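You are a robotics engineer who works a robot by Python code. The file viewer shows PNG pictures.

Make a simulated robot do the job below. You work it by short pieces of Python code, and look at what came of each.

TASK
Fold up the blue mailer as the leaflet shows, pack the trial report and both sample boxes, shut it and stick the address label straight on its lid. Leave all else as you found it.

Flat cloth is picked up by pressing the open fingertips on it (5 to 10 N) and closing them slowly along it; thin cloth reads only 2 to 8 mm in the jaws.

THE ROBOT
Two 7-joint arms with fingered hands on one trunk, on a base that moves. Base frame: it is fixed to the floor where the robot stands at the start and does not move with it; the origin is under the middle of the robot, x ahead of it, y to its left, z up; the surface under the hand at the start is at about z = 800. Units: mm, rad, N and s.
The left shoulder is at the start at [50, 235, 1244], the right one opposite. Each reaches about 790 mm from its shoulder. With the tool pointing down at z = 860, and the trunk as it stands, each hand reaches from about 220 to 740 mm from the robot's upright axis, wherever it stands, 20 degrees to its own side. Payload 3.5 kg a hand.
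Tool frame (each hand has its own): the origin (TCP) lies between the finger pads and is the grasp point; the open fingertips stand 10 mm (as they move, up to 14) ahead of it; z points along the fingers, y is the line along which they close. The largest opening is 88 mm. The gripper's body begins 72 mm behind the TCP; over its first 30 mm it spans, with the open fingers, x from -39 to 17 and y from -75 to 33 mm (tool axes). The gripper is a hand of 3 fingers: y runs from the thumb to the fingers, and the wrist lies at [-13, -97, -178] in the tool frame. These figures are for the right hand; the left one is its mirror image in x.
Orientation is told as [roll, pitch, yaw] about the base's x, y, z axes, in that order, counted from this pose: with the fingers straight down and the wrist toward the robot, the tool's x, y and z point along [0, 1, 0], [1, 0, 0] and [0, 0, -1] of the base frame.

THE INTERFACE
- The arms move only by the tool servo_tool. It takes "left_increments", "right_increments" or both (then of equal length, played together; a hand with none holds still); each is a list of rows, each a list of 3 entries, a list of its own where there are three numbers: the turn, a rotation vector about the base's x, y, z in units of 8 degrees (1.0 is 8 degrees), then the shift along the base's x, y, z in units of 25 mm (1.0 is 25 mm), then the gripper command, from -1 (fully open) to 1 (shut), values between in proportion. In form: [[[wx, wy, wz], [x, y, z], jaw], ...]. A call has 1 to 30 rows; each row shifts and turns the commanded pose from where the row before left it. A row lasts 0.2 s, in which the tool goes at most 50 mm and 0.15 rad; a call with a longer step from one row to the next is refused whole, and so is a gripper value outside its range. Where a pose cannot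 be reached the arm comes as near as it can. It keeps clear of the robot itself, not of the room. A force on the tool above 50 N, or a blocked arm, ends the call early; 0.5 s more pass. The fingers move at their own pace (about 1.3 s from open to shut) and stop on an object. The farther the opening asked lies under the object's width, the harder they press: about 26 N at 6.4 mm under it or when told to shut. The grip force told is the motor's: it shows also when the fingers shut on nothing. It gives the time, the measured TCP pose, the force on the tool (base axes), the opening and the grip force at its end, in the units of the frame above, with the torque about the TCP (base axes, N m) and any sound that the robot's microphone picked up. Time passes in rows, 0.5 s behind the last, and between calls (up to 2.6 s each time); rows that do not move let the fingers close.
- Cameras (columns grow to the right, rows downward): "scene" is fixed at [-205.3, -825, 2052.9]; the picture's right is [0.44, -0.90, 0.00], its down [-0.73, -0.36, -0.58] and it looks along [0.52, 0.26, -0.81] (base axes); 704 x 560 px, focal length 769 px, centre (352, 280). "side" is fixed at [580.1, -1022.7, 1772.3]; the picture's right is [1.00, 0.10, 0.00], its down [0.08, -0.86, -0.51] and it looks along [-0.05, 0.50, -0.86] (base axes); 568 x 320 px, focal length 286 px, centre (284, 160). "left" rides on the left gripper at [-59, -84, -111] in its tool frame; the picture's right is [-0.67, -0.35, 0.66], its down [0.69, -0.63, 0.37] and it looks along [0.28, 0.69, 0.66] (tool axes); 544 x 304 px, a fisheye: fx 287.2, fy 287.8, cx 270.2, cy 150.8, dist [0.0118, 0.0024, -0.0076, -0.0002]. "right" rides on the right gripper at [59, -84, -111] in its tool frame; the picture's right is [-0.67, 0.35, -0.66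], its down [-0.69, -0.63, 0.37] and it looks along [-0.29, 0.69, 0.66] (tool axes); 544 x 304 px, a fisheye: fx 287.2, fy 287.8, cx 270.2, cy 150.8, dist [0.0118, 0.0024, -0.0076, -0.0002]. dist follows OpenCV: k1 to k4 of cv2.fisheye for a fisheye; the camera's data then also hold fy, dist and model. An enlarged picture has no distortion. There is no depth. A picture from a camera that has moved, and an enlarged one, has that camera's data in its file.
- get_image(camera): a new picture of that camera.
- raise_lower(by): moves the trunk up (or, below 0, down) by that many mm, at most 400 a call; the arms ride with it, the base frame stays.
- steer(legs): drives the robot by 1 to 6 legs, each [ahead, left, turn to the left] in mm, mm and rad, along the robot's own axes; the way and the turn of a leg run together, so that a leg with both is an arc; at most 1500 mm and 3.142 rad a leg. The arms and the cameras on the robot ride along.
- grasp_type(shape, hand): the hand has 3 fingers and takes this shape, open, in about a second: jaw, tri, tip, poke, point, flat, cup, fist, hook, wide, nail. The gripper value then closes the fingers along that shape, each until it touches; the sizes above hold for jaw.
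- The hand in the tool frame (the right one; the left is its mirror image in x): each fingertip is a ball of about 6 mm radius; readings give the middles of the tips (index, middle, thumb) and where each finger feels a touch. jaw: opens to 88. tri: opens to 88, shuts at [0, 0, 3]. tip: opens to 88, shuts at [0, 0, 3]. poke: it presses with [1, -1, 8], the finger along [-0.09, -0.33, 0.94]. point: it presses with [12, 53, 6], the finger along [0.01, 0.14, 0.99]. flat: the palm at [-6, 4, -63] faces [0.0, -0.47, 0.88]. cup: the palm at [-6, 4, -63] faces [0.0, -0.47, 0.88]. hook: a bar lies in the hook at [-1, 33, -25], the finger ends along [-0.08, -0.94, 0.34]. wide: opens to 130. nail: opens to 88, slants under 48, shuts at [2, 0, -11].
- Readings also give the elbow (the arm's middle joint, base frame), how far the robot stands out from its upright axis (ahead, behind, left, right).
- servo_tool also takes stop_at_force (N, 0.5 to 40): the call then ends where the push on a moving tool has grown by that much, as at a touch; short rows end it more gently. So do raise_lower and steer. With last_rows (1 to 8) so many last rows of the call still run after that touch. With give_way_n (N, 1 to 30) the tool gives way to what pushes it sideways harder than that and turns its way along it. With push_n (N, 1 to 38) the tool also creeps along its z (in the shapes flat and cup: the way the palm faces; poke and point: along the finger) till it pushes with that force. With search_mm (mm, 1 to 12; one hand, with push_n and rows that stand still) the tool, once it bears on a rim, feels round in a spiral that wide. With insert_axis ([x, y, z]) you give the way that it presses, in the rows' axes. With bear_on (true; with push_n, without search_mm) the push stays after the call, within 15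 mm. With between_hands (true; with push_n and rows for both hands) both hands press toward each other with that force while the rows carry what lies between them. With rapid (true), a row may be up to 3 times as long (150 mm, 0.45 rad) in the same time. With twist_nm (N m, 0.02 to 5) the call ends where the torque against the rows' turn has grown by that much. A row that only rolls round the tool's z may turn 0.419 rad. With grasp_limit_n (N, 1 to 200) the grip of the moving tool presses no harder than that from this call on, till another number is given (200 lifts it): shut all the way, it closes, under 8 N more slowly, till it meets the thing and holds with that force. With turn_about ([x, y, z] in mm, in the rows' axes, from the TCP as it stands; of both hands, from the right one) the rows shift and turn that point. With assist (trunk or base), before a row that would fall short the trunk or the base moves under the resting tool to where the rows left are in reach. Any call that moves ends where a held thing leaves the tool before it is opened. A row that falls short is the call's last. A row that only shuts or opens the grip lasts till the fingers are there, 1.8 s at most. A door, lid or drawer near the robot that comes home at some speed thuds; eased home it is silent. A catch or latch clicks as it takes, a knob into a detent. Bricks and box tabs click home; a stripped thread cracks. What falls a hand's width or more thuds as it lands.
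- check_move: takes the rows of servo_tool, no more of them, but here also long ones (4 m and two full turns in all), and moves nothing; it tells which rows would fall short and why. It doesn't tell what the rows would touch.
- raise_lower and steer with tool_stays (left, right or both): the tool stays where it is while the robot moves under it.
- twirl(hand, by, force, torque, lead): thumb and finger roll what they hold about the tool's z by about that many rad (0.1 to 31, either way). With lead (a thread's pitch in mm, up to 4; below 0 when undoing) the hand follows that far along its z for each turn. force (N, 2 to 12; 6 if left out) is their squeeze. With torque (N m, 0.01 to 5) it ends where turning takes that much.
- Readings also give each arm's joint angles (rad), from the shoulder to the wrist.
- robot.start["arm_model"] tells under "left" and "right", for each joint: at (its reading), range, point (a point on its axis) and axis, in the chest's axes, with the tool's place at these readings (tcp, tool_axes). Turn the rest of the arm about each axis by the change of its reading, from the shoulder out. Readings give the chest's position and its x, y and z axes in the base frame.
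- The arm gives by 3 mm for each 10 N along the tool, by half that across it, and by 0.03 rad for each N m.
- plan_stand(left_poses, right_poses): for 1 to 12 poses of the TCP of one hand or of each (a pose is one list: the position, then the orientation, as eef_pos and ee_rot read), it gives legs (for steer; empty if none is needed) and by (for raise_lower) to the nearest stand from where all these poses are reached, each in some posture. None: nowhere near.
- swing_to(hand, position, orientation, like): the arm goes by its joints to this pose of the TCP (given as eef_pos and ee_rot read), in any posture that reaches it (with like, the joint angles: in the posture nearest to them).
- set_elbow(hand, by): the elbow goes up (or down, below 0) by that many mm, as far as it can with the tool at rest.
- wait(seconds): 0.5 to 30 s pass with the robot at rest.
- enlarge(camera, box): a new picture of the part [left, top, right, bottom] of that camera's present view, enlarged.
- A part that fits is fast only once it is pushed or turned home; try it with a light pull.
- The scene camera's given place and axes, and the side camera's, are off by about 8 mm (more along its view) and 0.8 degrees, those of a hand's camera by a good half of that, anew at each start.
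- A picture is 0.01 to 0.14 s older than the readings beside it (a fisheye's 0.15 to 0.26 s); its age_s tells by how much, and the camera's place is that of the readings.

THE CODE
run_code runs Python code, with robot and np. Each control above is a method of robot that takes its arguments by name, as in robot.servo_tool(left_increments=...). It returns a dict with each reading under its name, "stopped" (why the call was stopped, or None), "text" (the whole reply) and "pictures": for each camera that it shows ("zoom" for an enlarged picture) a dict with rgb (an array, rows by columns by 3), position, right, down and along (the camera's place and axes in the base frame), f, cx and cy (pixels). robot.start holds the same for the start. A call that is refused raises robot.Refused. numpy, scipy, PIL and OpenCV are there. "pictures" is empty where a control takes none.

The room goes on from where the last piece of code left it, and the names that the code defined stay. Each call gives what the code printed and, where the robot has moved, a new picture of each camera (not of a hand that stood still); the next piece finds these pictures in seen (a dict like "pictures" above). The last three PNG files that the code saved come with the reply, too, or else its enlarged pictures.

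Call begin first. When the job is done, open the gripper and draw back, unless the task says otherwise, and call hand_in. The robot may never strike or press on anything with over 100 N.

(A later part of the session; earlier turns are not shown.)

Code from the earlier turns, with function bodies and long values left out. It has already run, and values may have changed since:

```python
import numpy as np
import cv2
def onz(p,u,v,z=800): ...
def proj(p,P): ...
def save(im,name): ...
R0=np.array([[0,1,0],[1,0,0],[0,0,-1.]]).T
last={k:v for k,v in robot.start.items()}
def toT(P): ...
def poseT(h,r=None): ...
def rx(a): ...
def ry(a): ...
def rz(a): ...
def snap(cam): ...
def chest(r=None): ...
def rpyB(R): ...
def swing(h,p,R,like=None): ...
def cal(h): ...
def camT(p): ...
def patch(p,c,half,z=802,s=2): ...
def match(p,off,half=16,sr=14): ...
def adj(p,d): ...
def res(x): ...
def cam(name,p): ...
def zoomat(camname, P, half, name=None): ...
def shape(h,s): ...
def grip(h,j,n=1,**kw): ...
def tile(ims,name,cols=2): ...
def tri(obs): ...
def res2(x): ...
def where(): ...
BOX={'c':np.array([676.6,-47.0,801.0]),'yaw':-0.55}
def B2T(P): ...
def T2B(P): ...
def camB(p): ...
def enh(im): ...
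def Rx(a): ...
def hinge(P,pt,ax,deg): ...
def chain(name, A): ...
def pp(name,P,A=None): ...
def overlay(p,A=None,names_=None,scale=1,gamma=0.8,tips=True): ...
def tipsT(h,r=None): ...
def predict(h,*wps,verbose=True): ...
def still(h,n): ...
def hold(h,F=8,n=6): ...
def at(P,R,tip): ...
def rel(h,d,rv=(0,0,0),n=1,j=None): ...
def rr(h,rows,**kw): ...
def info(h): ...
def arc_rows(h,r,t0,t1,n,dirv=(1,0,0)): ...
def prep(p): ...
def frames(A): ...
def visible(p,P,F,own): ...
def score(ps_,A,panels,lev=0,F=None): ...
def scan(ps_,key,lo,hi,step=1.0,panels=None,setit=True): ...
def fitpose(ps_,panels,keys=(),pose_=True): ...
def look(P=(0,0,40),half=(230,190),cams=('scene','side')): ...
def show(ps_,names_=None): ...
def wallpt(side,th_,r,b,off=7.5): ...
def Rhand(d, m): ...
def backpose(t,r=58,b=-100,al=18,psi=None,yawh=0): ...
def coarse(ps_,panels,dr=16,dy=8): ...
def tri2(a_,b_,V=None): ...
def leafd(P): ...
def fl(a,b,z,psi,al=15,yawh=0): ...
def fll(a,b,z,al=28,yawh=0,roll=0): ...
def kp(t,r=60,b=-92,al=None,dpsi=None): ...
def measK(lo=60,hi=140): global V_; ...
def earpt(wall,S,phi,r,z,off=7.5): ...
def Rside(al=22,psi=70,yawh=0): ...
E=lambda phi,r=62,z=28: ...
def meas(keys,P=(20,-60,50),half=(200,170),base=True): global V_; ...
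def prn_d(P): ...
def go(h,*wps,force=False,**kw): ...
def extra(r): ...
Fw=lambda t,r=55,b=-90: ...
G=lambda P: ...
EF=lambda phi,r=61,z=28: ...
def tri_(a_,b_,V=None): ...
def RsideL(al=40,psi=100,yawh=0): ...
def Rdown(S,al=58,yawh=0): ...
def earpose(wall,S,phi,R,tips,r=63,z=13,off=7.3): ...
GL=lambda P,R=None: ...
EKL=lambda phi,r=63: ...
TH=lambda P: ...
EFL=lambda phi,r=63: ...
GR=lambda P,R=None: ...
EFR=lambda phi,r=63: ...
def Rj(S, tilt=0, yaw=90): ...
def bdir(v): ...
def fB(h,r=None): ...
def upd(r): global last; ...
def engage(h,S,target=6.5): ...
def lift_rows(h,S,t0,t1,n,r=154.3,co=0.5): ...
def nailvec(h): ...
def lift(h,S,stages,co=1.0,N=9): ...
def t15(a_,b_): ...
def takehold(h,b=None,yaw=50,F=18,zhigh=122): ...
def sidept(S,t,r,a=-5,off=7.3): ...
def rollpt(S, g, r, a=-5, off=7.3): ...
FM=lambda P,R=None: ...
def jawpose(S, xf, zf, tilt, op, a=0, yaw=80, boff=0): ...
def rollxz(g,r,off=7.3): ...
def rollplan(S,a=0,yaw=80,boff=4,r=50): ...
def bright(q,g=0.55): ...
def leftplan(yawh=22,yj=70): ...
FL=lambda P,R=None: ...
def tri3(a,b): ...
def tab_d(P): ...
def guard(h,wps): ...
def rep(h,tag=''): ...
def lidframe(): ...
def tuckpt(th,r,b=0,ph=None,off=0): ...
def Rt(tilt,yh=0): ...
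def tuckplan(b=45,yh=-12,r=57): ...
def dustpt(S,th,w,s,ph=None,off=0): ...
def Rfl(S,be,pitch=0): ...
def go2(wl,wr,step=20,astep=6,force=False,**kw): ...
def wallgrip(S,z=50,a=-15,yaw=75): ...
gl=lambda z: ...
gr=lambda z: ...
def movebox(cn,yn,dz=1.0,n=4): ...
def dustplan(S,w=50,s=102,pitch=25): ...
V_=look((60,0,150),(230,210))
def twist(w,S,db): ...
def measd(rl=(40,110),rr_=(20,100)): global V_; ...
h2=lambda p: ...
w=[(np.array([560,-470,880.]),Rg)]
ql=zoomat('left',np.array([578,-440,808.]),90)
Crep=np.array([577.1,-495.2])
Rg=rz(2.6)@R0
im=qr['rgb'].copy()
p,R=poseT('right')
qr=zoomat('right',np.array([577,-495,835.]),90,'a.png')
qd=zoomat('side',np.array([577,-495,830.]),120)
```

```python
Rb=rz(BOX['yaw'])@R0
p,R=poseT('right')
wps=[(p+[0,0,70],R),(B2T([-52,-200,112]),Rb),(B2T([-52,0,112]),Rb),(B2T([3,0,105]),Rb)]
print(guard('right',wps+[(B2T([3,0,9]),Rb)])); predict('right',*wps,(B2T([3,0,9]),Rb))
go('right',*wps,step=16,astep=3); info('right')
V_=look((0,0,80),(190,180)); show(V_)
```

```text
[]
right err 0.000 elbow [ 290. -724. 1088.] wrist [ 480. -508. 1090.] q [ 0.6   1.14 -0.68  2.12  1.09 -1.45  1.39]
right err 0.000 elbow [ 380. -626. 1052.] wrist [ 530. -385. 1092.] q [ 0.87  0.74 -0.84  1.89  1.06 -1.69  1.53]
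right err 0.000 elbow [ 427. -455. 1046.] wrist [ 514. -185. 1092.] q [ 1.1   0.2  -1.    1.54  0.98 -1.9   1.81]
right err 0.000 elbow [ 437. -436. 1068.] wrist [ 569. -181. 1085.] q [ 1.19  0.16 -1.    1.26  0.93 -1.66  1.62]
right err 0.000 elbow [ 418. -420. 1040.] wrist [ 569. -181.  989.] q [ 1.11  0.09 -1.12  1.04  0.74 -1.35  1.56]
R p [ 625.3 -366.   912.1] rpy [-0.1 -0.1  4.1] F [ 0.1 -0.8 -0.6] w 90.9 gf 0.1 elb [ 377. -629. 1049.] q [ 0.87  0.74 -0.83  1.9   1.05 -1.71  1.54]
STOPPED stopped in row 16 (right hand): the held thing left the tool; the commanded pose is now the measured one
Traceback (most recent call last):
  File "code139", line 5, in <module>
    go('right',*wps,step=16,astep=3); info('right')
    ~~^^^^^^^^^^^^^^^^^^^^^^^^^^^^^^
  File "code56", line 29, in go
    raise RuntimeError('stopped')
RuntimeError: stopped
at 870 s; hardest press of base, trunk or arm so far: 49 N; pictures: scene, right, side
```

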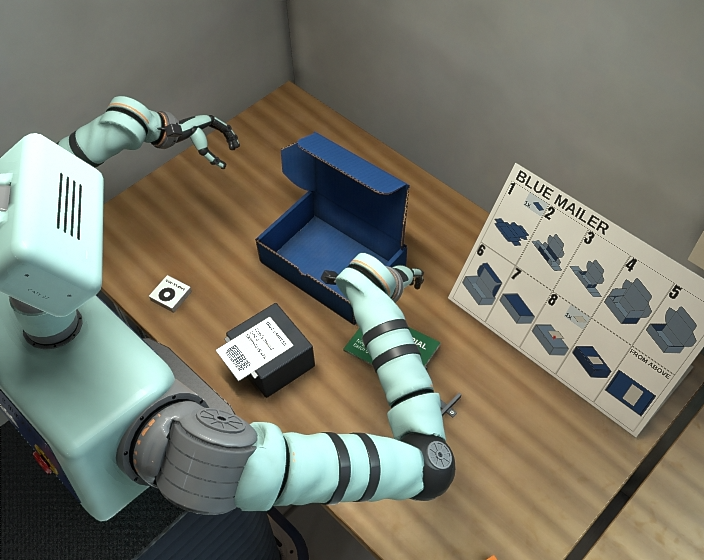

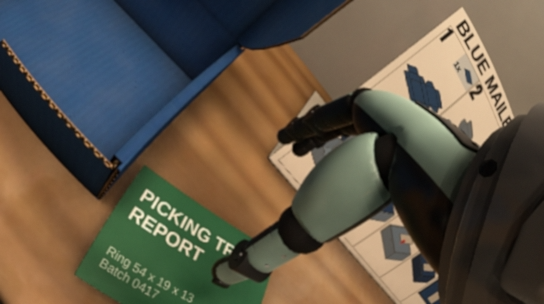

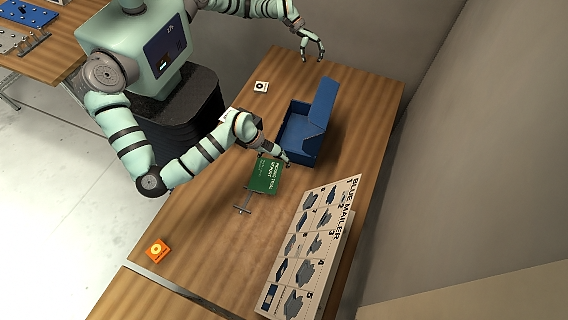

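```python
print(last['text'][-900:]); print([l for l in last['text'].split('\n') if 'heard' in l])
p,R=poseT('right')
go('right',(np.array([560,-420,960.]),R,-1),step=20,quiet=True)
Prep=np.array([580,-420,805.])
qd=zoomat('side',Prep,150); save(cv2.resize(qd['rgb'],None,fx=2,fy=2,interpolation=cv2.INTER_CUBIC),'b.png'); qr=zoomat('right',Prep,130,'c.png')
```

```text
.6, 1020.3]
right_eef_pos: [491.9, -532.0, 912.1]
right_ee_rot: [-0.001, -0.001, -0.223]
right_force: [-0.1, -0.8, -0.6]
right_moment: [0.03, 0.02, 0.02]
right_grip_width: 90.9
right_finger_force: 0.1
right_shape: wide
right_fingertips: [[4.4, 52.1, 1.3], [-8.9, 52.9, 3.1], [-0.1, -55.1, -0.1]]
right_joint angles: [0.867, 0.735, -0.831, 1.897, 1.054, -1.71, 1.541]
right_elbow: [177.7, -710.9, 1048.9]
right joints allow a turn about the tool's z of: [0.873, -5.061]
trunk travel left (down, up): [-271.0, 184.0]
robot x, y, heading: [36.5, -255.9, -0.299]
stands out: [582.0, 259.0, 554.0, 461.0]
chest position: [37.5, -257.4, 1194.2]
chest axes: [[0.9515, -0.293, -0.0932], [0.2943, 0.9557, 0.0001], [0.089, -0.0275, 0.9957]]
hardest press of base, trunk or arm so far: 49 N
stops so far: 2
stopped in row 16 (right hand): the held thing left the tool; the commanded pose is now the measured one
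[]
at 871 s; hardest press of base, trunk or arm so far: 49 N; pictures: scene, right, side, b.png, c.png
```

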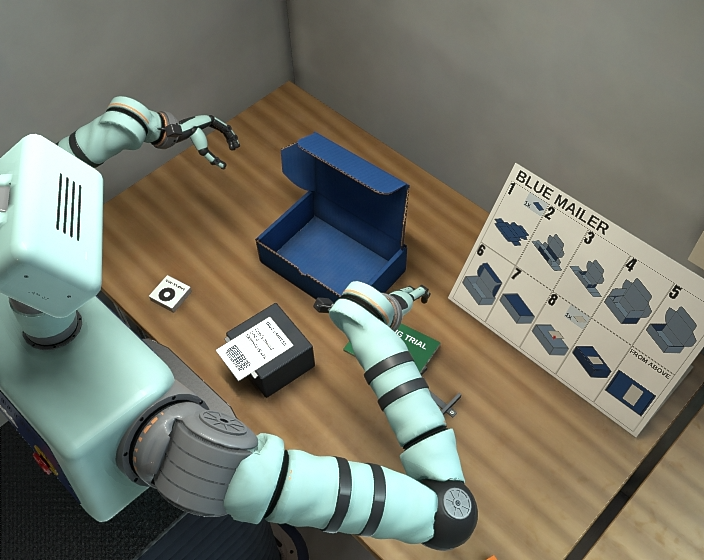

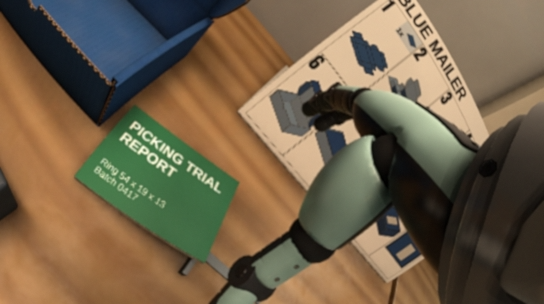

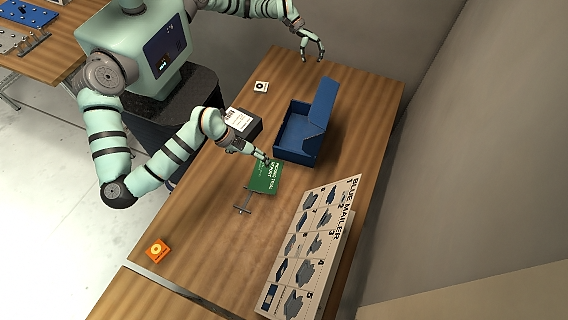

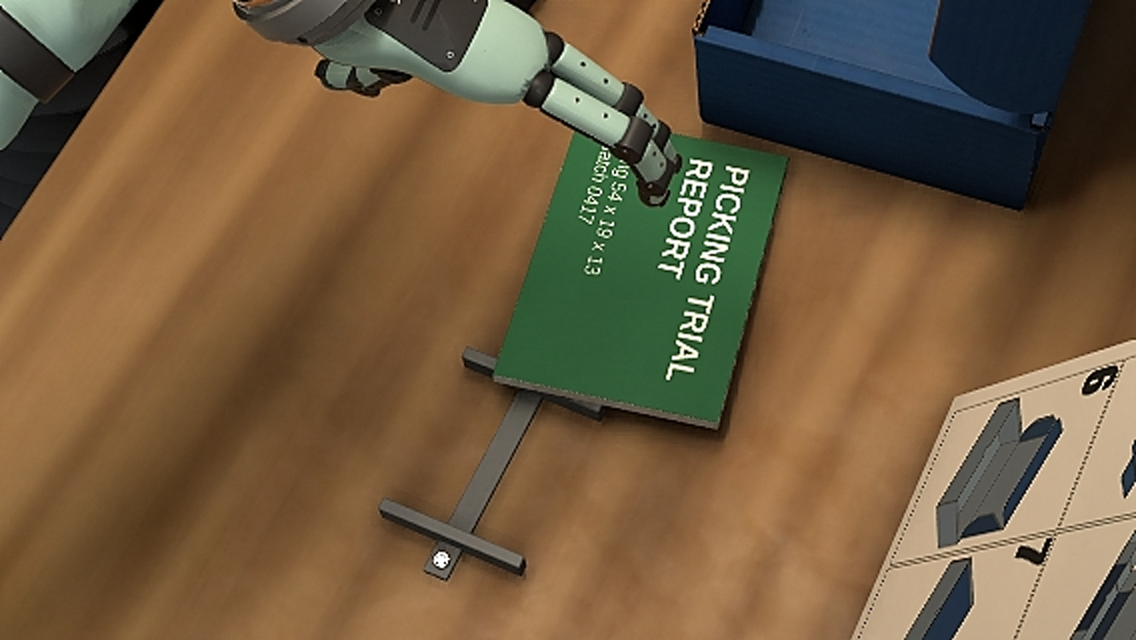

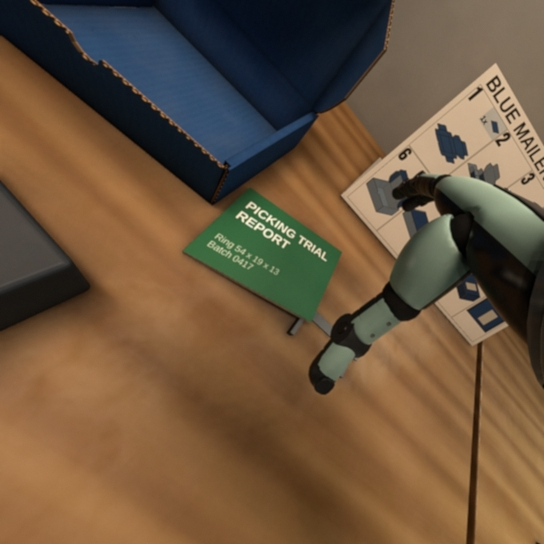

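```python
RC={}
for k,a_,b_ in (('BL',(788,157),(249,188)),('BR',(719,421),(341,251)),('FR',(495,375),(311,320))):
    RC[k],e=tri([(qd,h2(a_)),(qr,b_)]); print(k,RC[k],e)
RC['FL']=RC['BL']+RC['FR']-RC['BR']; print(RC['FL'],onz(qr,183,252,806))
for p_ in ((464,349),(601,406),(381,500),(525,560)): print(np.round(onz(qd,*h2(p_),812),1))
grip('right',-0.65,n=2,quiet=True); print(last['right_grip_width'],last['right_fingertips'])
p,R=poseT('right')
q1=zoomat('left',p+[0,0,30],110); save(bright(q1,0.8),'a.png')
q2=zoomat('side',p+[0,0,30],100); save(cv2.resize(q2['rgb'],None,fx=2,fy=2,interpolation=cv2.INTER_CUBIC),'b.png')
```

```text
BL [ 638.3 -299.5  803.9] [0.7, 0.7]
BR [ 665.1 -444.1  817.2] [0.6, 0.6]
FR [ 562.7 -463.3  819.5] [0.6, 0.6]
[ 535.9 -318.7  806.2] [ 534.34 -319.98  806.  ]
[ 541.8 -454.1  812. ]
[ 612.  -455.5  812. ]
[ 541.  -534.1  812. ]
[ 612.2 -534.5  812. ]
106.3 [[4.8, 59.2, -3.1], [-9.3, 60.6, -1.7], [-0.4, -59.9, -2.8]]
at 873 s; hardest press of base, trunk or arm so far: 49 N; pictures: scene, right, side, a.png, b.png
```

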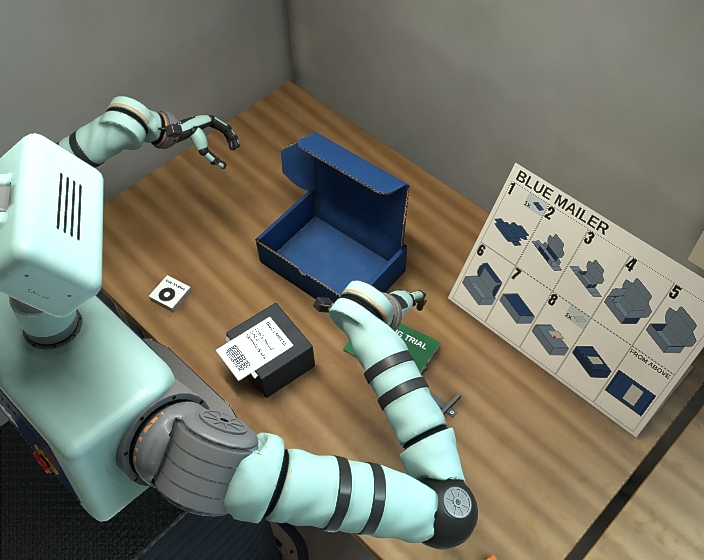

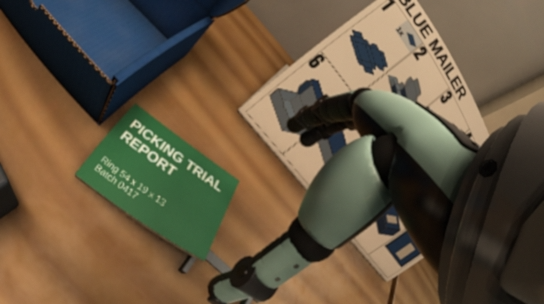

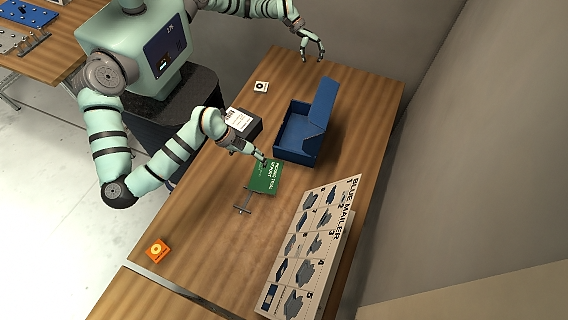

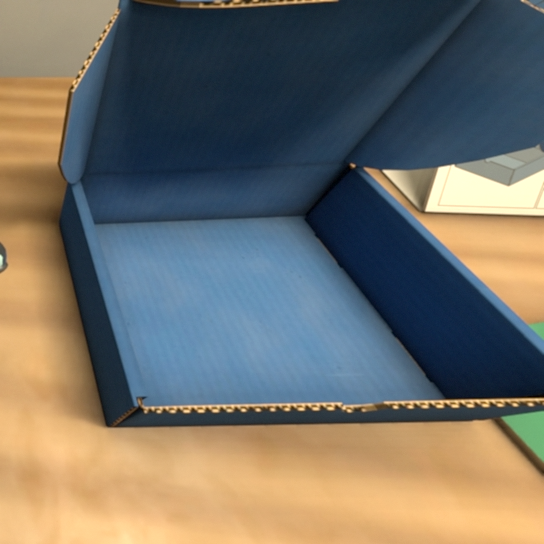

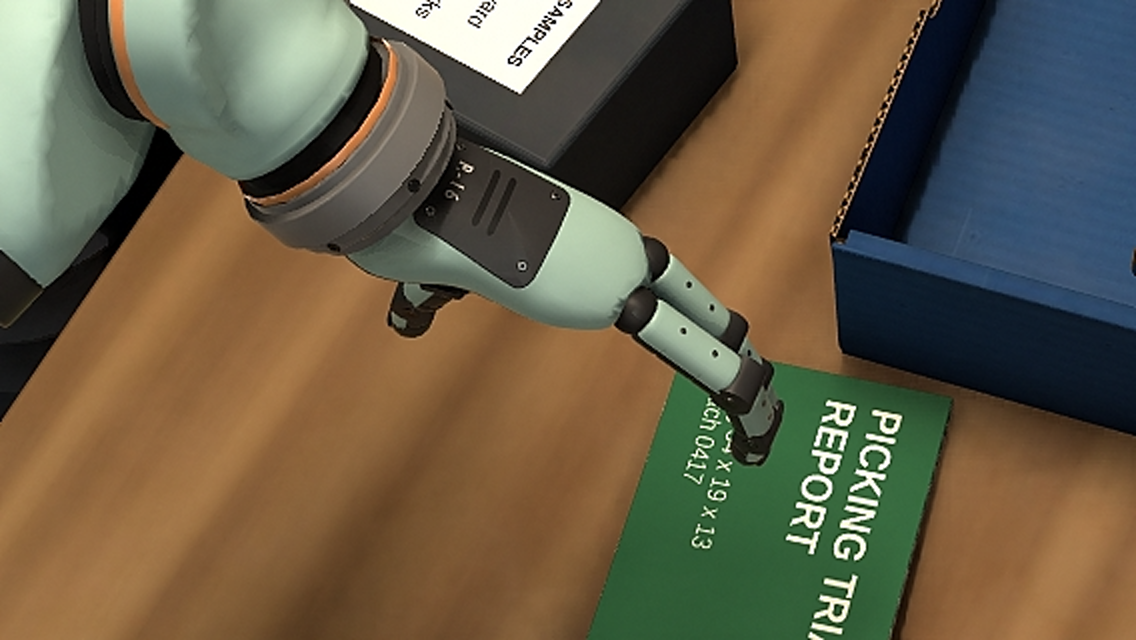

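```python
p,R=poseT('right')
q=zoomat('right',p+R@[0,-45,-20],55); save(bright(q,0.7),'a.png')
im=bright(q,0.7)
for y in range(-80,-19,10):
    for z in range(-70,11,10):
        c=proj(q,p+R@[0,y,z]); cv2.circle(im,(int(c[0]),int(c[1])),2,(255,0,0) if y!=-60 else (255,255,0),-1)
save(cv2.resize(im,None,fx=1.6,fy=1.6),'a.png')
```

```text
at 873 s; hardest press of base, trunk or arm so far: 49 N; pictures: a.png
```

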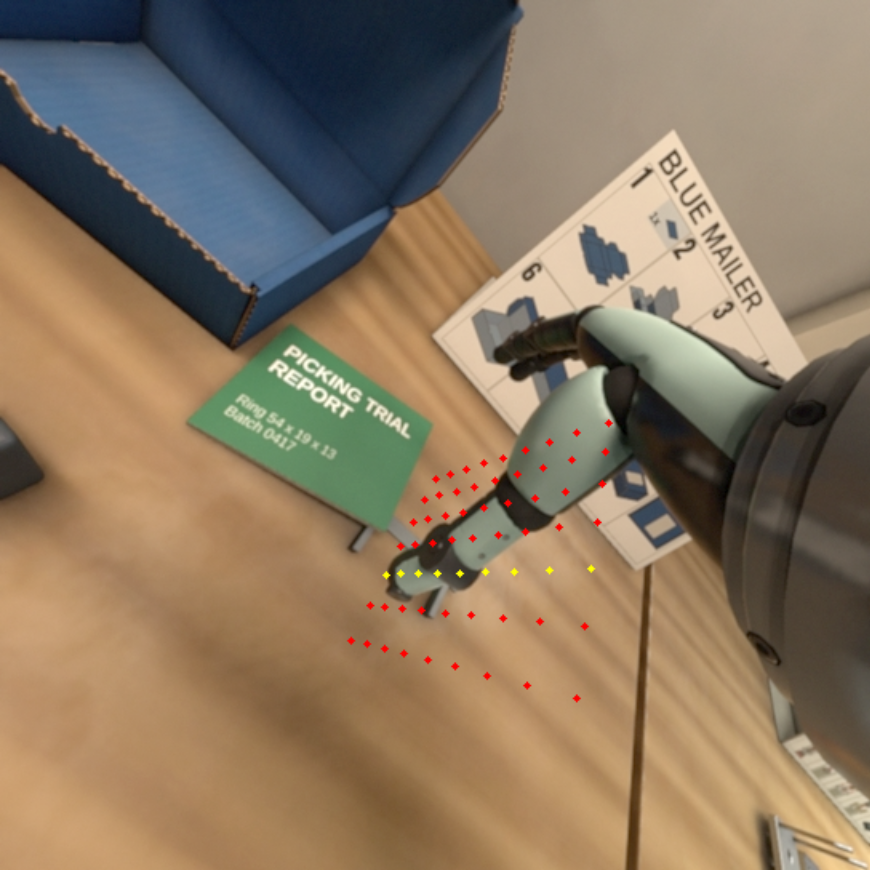

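```python
Cr=(RC['BL']+RC['FR'])/2
Rg2=rz(10.5)@rx(-5)@ry(-2)@R0
print(np.round(Rg2,2))
P0_=np.array([Cr[0]+1.5,Cr[1]+1.5,807.0])
print(guard('right',[(P0_+[0,0,60],Rg2),(P0_,Rg2)]))
go('right',(P0_+[0,0,90],Rg2,-0.92),(P0_+[0,0,20],Rg2),step=15,astep=4,quiet=True)
go('right',(P0_,Rg2),step=4,stop_at_force=4,quiet=True); print(np.round(tipsT('right'),1),last['stopped'])
r=grip('right',-0.45,n=5,grasp_limit_n=9); print(np.round(tipsT('right'),1))
p,R=poseT('right')
r=go('right',(p+[0,0,9],R),step=3); print(np.round(tipsT('right'),1))
def repcorner():
    q=cam('right',snap('right')); return q
ims=[]
for i in range(3):
    r=upd(robot.wait(seconds=1.5)); print(r['right_grip_width'],r['right_finger_force'],r['right_touch'],r['right_fingertips'],np.round(r['right_mean force'],2))
    ims.append(snap('right')['rgb'])
save(np.vstack(ims),'a.png')
```

```text
[[-0.18  0.98  0.05]
 [ 0.98  0.19 -0.08]
 [-0.09  0.03 -1.  ]]
[]
[[ 667.4 -361.9  818.8]
 [ 671.4 -375.9  818.8]
 [ 534.2 -392.8  814.9]] None
R p [ 602.3 -380.4  806.6] rpy [-5.2 -2.1 11. ] F [-0.1  0.7  0.3] w 109.2 gf 8.9 elb [ 338. -633. 1004.] q [ 0.68  0.71 -0.95  1.81  0.69 -1.4   1.35]
STOPPED stopped in row 3 (right hand): the held thing left the tool; the commanded pose is now the measured one
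  > right_touch: [[5.5, 52.5, -3.7], -, [-1.1, -51.2, -8.9]]
[[ 657.5 -364.4  811.4]
 [ 661.8 -377.8  811.2]
 [ 543.2 -392.   808.5]]
R p [ 604.  -381.   814.5] rpy [-5.2 -2.1 11. ] F [ 0.4  0.  -0.5] w 105.1 gf 9.3 elb [ 336. -637. 1010.] q [ 0.69  0.72 -0.94  1.83  0.71 -1.43  1.35]
  > right_touch: [[4.7, 53.0, -2.1], [-9.5, 53.0, -2.2], [-0.6, -51.6, -7.9]]
[[ 659.  -364.8  817.6]
 [ 661.  -378.4  819.6]
 [ 548.1 -390.9  815.7]]
103.9 8.9 [[4.9, 52.9, -2.5], [-8.8, 53.0, -1.8], [0.2, -52.2, -9.0]] [[5.2, 57.2, -1.5], [-8.6, 56.6, -2.3], [0.0, -59.1, -2.6]] [ 0.04 -0.35 -0.91]
103.9 9.0 [[5.3, 52.8, -1.2], [-8.5, 53.1, -2.0], [-1.3, -52.0, -8.3]] [[5.2, 57.2, -1.5], [-8.6, 56.6, -2.3], [0.0, -59.1, -2.6]] [ 0.   -0.1  -0.96]
103.4 9.4 [[4.9, 53.3, -1.6], [-9.4, 52.3, -1.3], [0.2, -51.8, -8.6]] [[5.4, 55.5, -1.8], [-9.2, 56.6, -1.7], [-0.2, -58.5, -3.2]] [-0.11  0.22 -1.  ]
at 884 s; hardest press of base, trunk or arm so far: 49 N; pictures: scene, right, side, a.png
```

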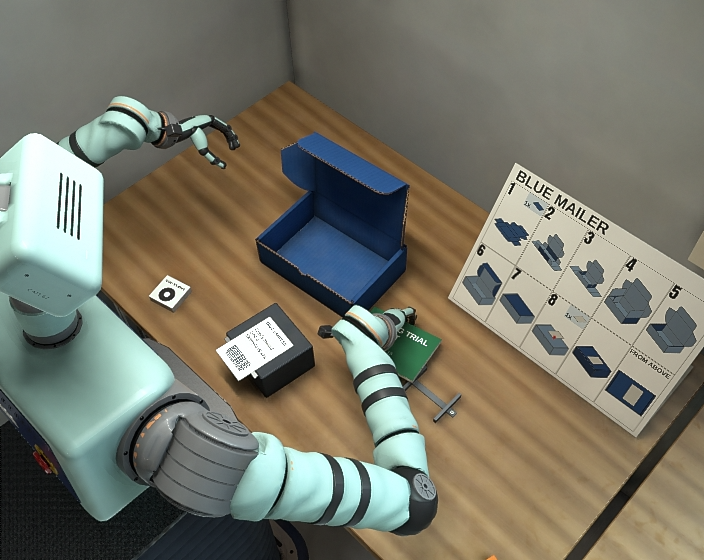

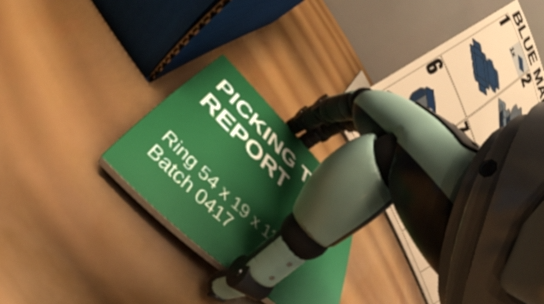

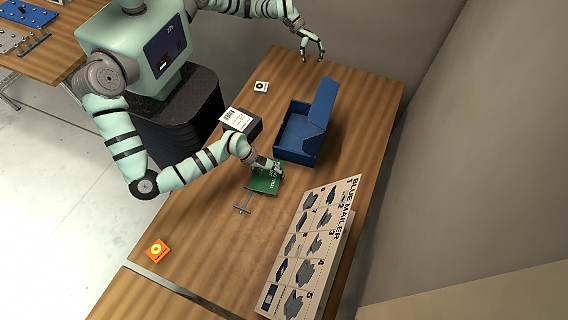

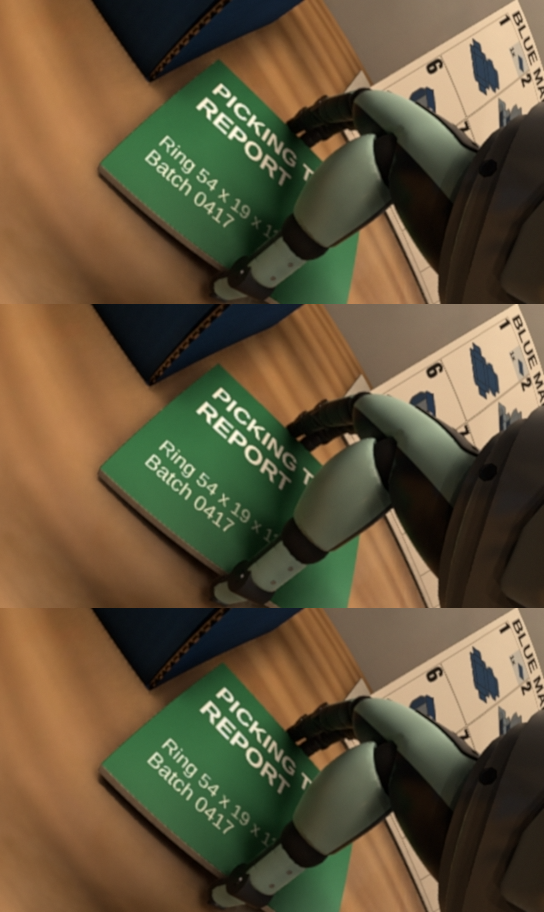

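```python
p,R=poseT('right')
Rg3=rz(4)@ry(-2)@R0
go('right',(p+[0,0,5],R),(np.array([578.5,-491,820.]),rz(4)@rx(-2)@ry(-2)@R0),step=10,astep=2,quiet=True); print(last['right_touch'])
go('right',(np.array([578.5,-491,812.]),Rg3),step=2,stop_at_force=2.5,quiet=True); print(last['right_touch'],np.round(poseT('right')[0],1),np.round(toT(last['right_force']),1))
grip('right',-0.92,n=3,quiet=True)
p,R=poseT('right'); go('right',(p+[0,0,45],R),step=12,quiet=True)
Prep=np.array([577,-490,815.])
qd=zoomat('side',Prep,120); save(cv2.resize(qd['rgb'],None,fx=2,fy=2,interpolation=cv2.INTER_CUBIC),'b.png'); qr=zoomat('right',Prep,90,'c.png')
```

```text
[[4.5, 53.1, -2.2], [-9.1, 53.0, -0.5], [-0.4, -52.2, -7.3]]
[[5.7, 52.8, -3.2], [-9.5, 53.5, -1.9], [0.1, -51.8, -8.3]] [ 578.9 -489.5  814.3] [1.  0.3 0. ]
at 892 s; hardest press of base, trunk or arm so far: 49 N; pictures: scene, right, side, b.png, c.png
```

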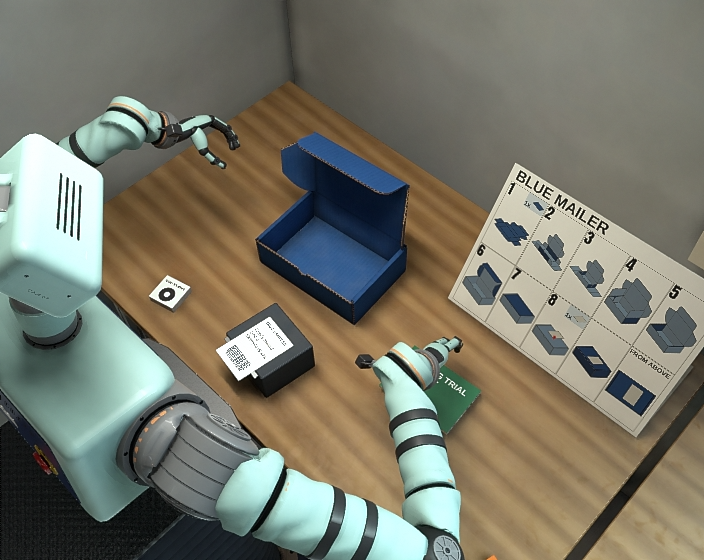

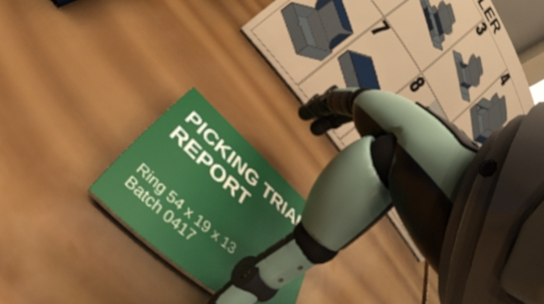

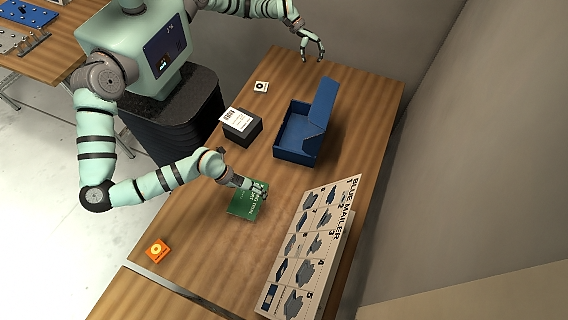

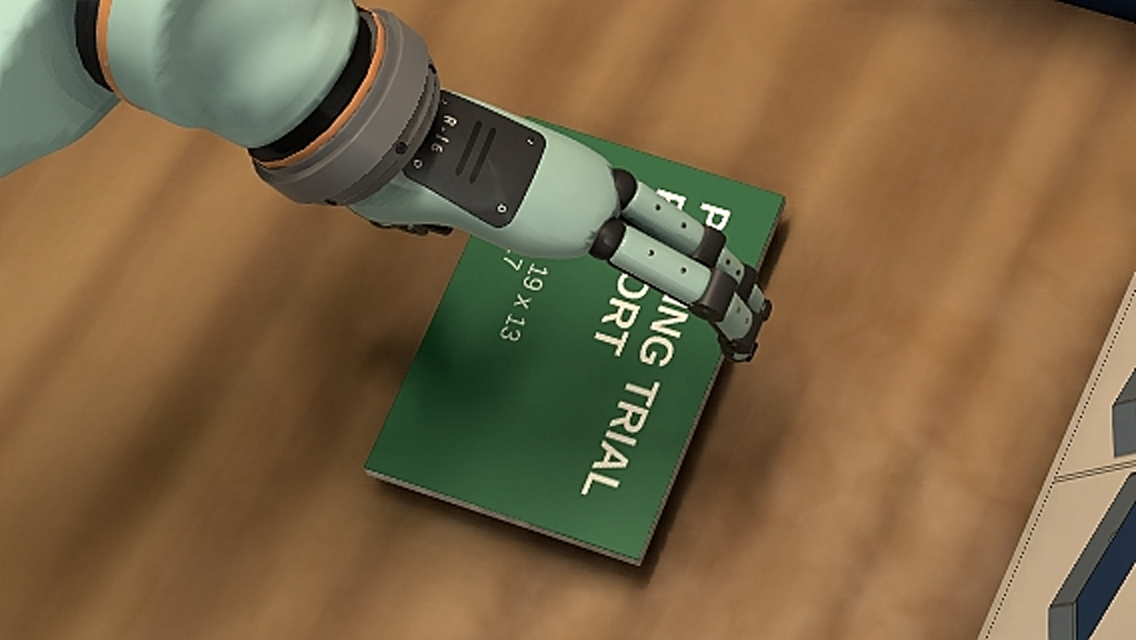

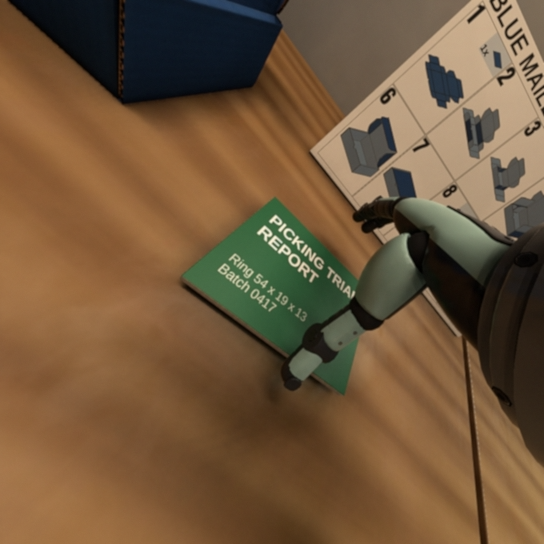

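```python
cs=[onz(qd,*h2(p_),818.3) for p_ in ((784,196),(640,559),(365,468))]; print(np.round(cs,1))
ch=[onz(qr,*p_,818.3) for p_ in ((275,197),(346,393),(181,278))]; print(np.round(ch,1))
Cr=((cs[0]+cs[2])/2+(ch[0]+ch[1])/2)/2; yw=np.degrees(np.arctan2((cs[1]-cs[0])[0],-(cs[1]-cs[0])[1])); print(Cr,yw)
Rg3=rz(yw)@R0; P0_=np.array([Cr[0],Cr[1]+0.5,803.5])
go('right',(P0_+[0,0,22],Rg3),step=10,astep=3,quiet=True)
go('right',(P0_,Rg3),step=4,stop_at_force=4,quiet=True); print(np.round(tipsT('right'),1),last['stopped'])
r=grip('right',-0.45,n=5,grasp_limit_n=12); print(np.round(tipsT('right'),1))
p,R=poseT('right')
r=go('right',(p+[0,0,14],R),step=3); print(np.round(tipsT('right'),1))
ims=[]
for i in range(4):
    r=upd(robot.wait(seconds=2)); print(r['right_grip_width'],r['right_finger_force'],r['right_touch'],r['right_fingertips'],np.round(r['right_mean force'],2))
    ims.append(snap('right')['rgb'])
save(np.vstack([np.hstack(ims[:2]),np.hstack(ims[2:])]),'a.png')
```

```text
[[ 627.2 -413.8  818.3]
 [ 638.  -560.8  818.3]
 [ 533.3 -568.4  818.3]]
[[ 632.2 -412.8  818.3]
 [ 537.2 -575.1  818.3]
 [ 522.6 -420.8  818.3]]
[ 582.46 -492.55  818.3 ] 4.203090903607531
[[ 650.7 -482.8  814.5]
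 [ 652.4 -497.3  812.2]
 [ 514.4 -497.   817.5]] None
R p [ 583.4 -492.2  805.2] rpy [-0.1  0.6  4.2] F [-1.5 -0.   3. ] w 111.9 gf 4.8 elb [ 281. -705. 1041.] q [ 0.52  1.   -0.82  1.88  0.8  -1.18  1.27]
  > right_touch: [[6.4, 51.5, -14.3], -, [-0.9, -53.8, -14.2]]
[[ 639.4 -482.7  807.9]
 [ 644.  -497.5  807.2]
 [ 520.6 -496.5  812. ]]
R p [ 583.1 -491.2  817.1] rpy [-0.1  0.5  4.2] F [-0.2 -0.8 -0.8] w 104.7 gf 12.0 elb [ 282. -713. 1045.] q [ 0.53  1.02 -0.81  1.92  0.83 -1.21  1.29]
  > right_touch: [[6.1, 51.1, -10.4], [-9.8, 51.9, -4.0], [0.0, -52.8, -10.1]]
[[ 639.3 -482.2  819.2]
 [ 639.3 -497.2  817.8]
 [ 525.  -494.9  821.7]]
102.4 11.6 [[6.2, 50.7, -9.9], [-8.5, 52.1, -4.4], [0.0, -53.7, -9.7]] [[4.9, 56.7, -2.6], [-8.7, 54.3, -1.0], [0.0, -57.8, -3.0]] [ 0.06  0.01 -0.85]
101.3 11.3 [[6.2, 50.6, -9.7], [-8.7, 51.1, -3.0], [-0.6, -55.4, -9.9]] [[5.2, 56.1, -0.8], [-9.4, 54.7, 0.0], [0.0, -57.8, -3.0]] [-0.06 -0.08 -0.81]
101.3 11.9 [[5.6, 50.4, -9.7], [-8.3, 51.5, -3.7], [-0.2, -53.7, -9.7]] [[5.2, 56.1, -0.8], [-9.4, 54.7, 0.0], [0.0, -57.8, -3.0]] [-0.15  0.14 -0.83]
101.3 11.7 [[5.9, 50.1, -9.5], [-8.7, 50.8, -2.6], [-0.6, -53.7, -10.1]] [[5.2, 56.1, -0.8], [-9.4, 54.7, 0.0], [0.0, -57.8, -3.0]] [-0.21  0.02 -0.67]
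at 906 s; hardest press of base, trunk or arm so far: 49 N; pictures: scene, right, side, a.png
```

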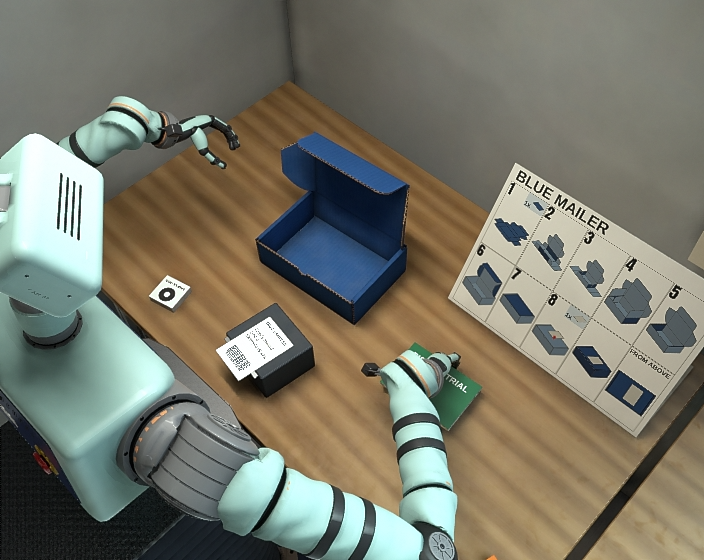

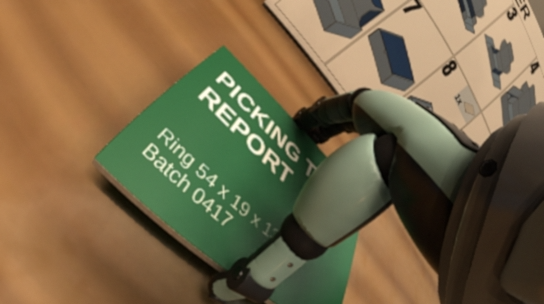

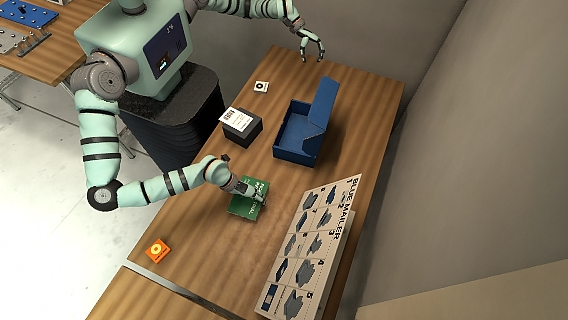

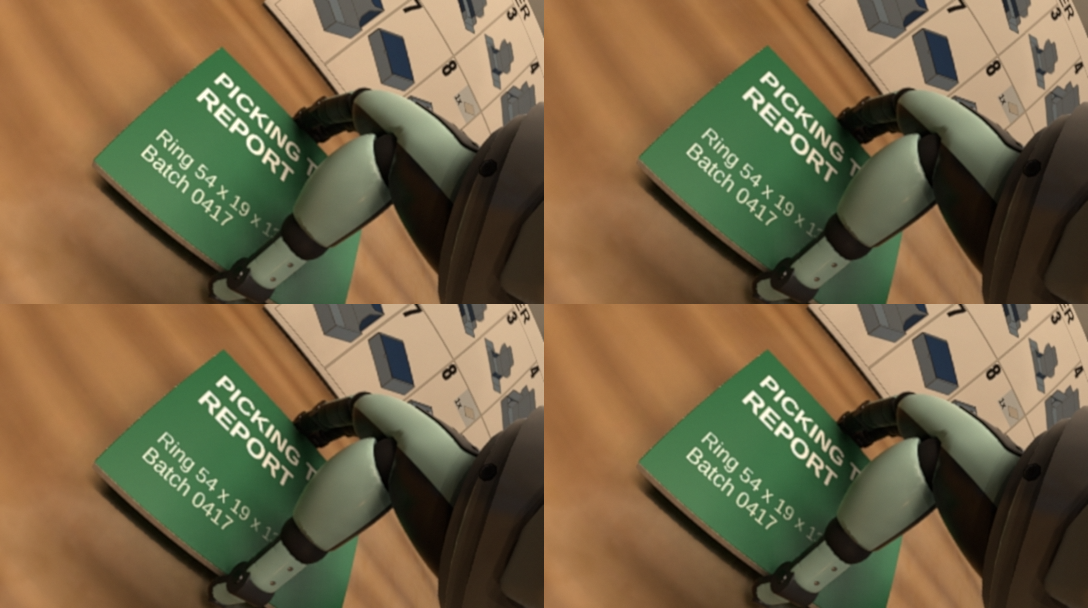

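```python
def chk_hold(tag=''):
    print(tag,last['right_grip_width'],last['right_finger_force'],last['right_touch'],np.round(T2B(poseT('right')[0]),1))
    t=last['right_touch']; 
    if t is None or t[2] is None or t[2][2]>-7: raise RuntimeError('grip shallow')
Rb=rz(BOX['yaw'])@R0
go('right',(B2T([-50,-222,22]),Rb),step=7,astep=1,quiet=True); chk_hold()
go('right',(B2T([-46,-218,94]),Rb),step=7,astep=1,quiet=True); chk_hold()
go('right',(B2T([-42,0,94]),Rb),step=8,astep=1,quiet=True); chk_hold()
go('right',(B2T([3,0,92]),Rb),step=7,astep=1,quiet=True); chk_hold()
V_=look((0,0,80),(190,180)); show(V_)
```

```text
101.3 11.8 [[6.1, 50.6, -10.3], [-9.3, 51.3, -3.3], [0.3, -53.4, -9.4]] [ -50.  -221.5   23.3]
 101.2 11.9 [[6.4, 50.9, -9.2], [-8.5, 51.0, -2.4], [-0.5, -53.8, -10.3]] [ -46.1 -219.2   92.9]
 101.3 11.6 [[6.1, 51.7, -8.5], [-9.6, 51.7, -3.2], [-0.4, -53.2, -9.8]] [-42.3  -0.6  94. ]
 101.3 12.1 [[5.9, 51.1, -9.0], [-9.1, 50.6, -2.7], [0.4, -53.2, -10.2]] [ 2.   0.4 91.7]
at 921 s; hardest press of base, trunk or arm so far: 49 N; pictures: scene, right, side, a.png, b.png
```

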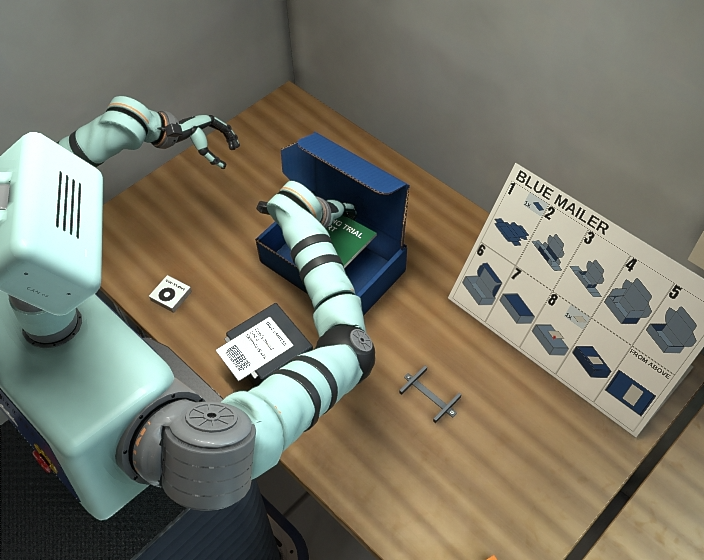

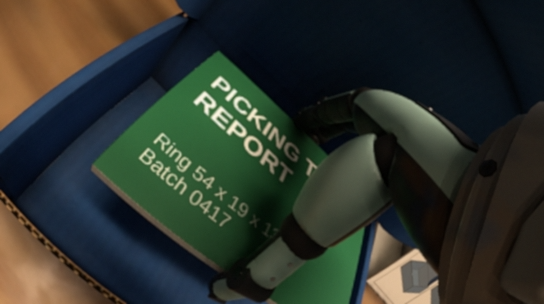

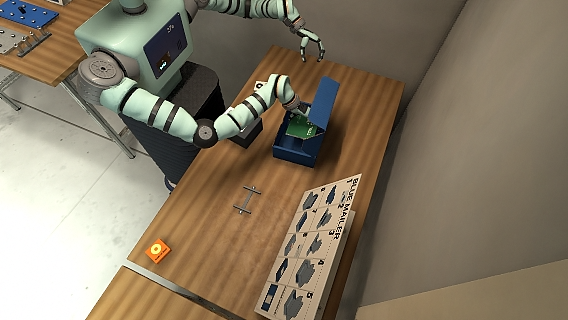

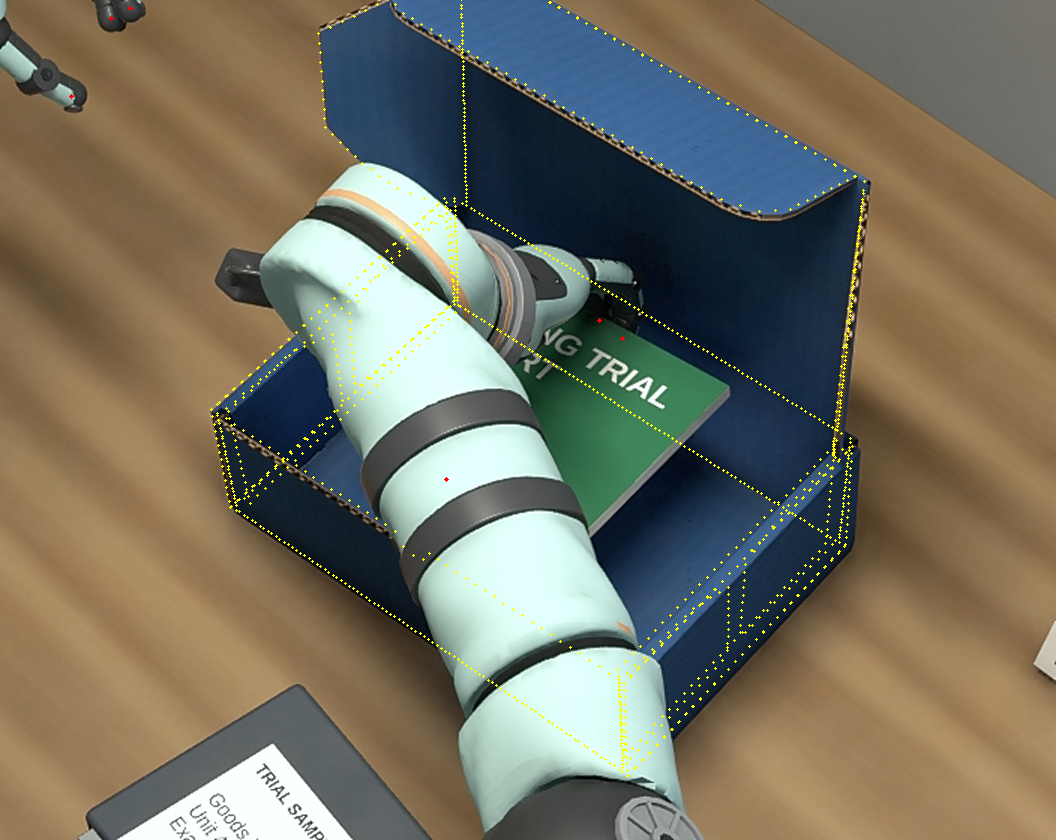

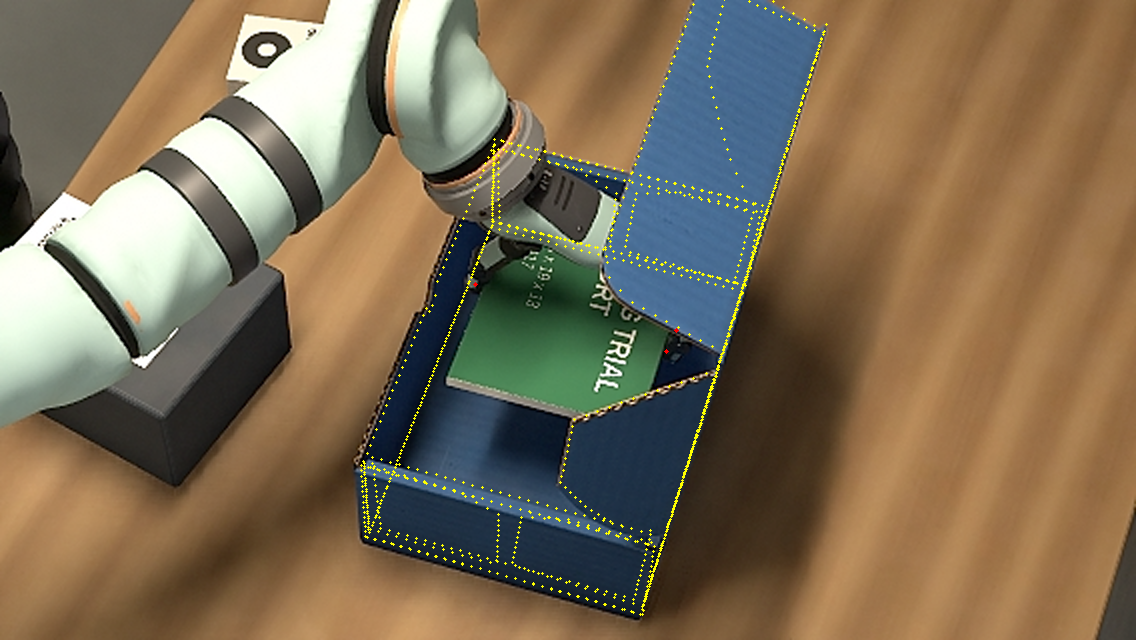

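```python
go('right',(B2T([2,0,30]),Rb),step=7,stop_at_force=5,quiet=True); chk_hold(); print(last['stopped'])
go('right',(B2T([2,0,6]),Rb),step=3,stop_at_force=3,quiet=True); print(np.round(T2B(poseT('right')[0]),1),last['stopped'],np.round(fB('right'),1))
r=grip('right',-0.76,n=3,quiet=True); rep('right')
p,R=poseT('right'); go('right',(p+[0,0,40],R),(p+bdir([-5,0,105]),R),step=10,quiet=True); rep('right')
go('right',(B2T([-60,-200,130]),Rb),step=20,quiet=True)
V_=look((0,0,60),(190,180)); fitpose(V_,['base','K','lid','tuck','F','oR','oL']); show(V_)
```

```text
101.3 12.5 [[5.9, 50.9, -9.1], [-9.5, 51.0, -3.3], [0.6, -54.4, -9.4]] [ 2.9 -0.9 28.8]
None
[1.5 1.2 9.8] stopped in row 8 (right hand): the force on the tool changed by as much as was asked; the commanded pose now lies on the row's line, as far along as the tool got [0.9 0.1 0.1]
 [ 0.   0.1 -0. ] [ 0.  -0.1 -0.2] w 114.0 gf 0.0 [[65.0, 6.0, 16.0], [64.0, -8.0, 15.0], [-63.0, 0.0, 17.0]] []
 [-0.2 -0.   0.5] [-0.4 -0.2  0.1] w 114.0 gf 0.1 [[59.0, 6.0, 121.0], [59.0, -9.0, 120.0], [-68.0, -0.0, 122.0]] []
box [ 662.12 -164.03  800.  ] 4.49 {}
at 933 s; hardest press of base, trunk or arm so far: 49 N; pictures: scene, right, side, a.png, b.png
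```

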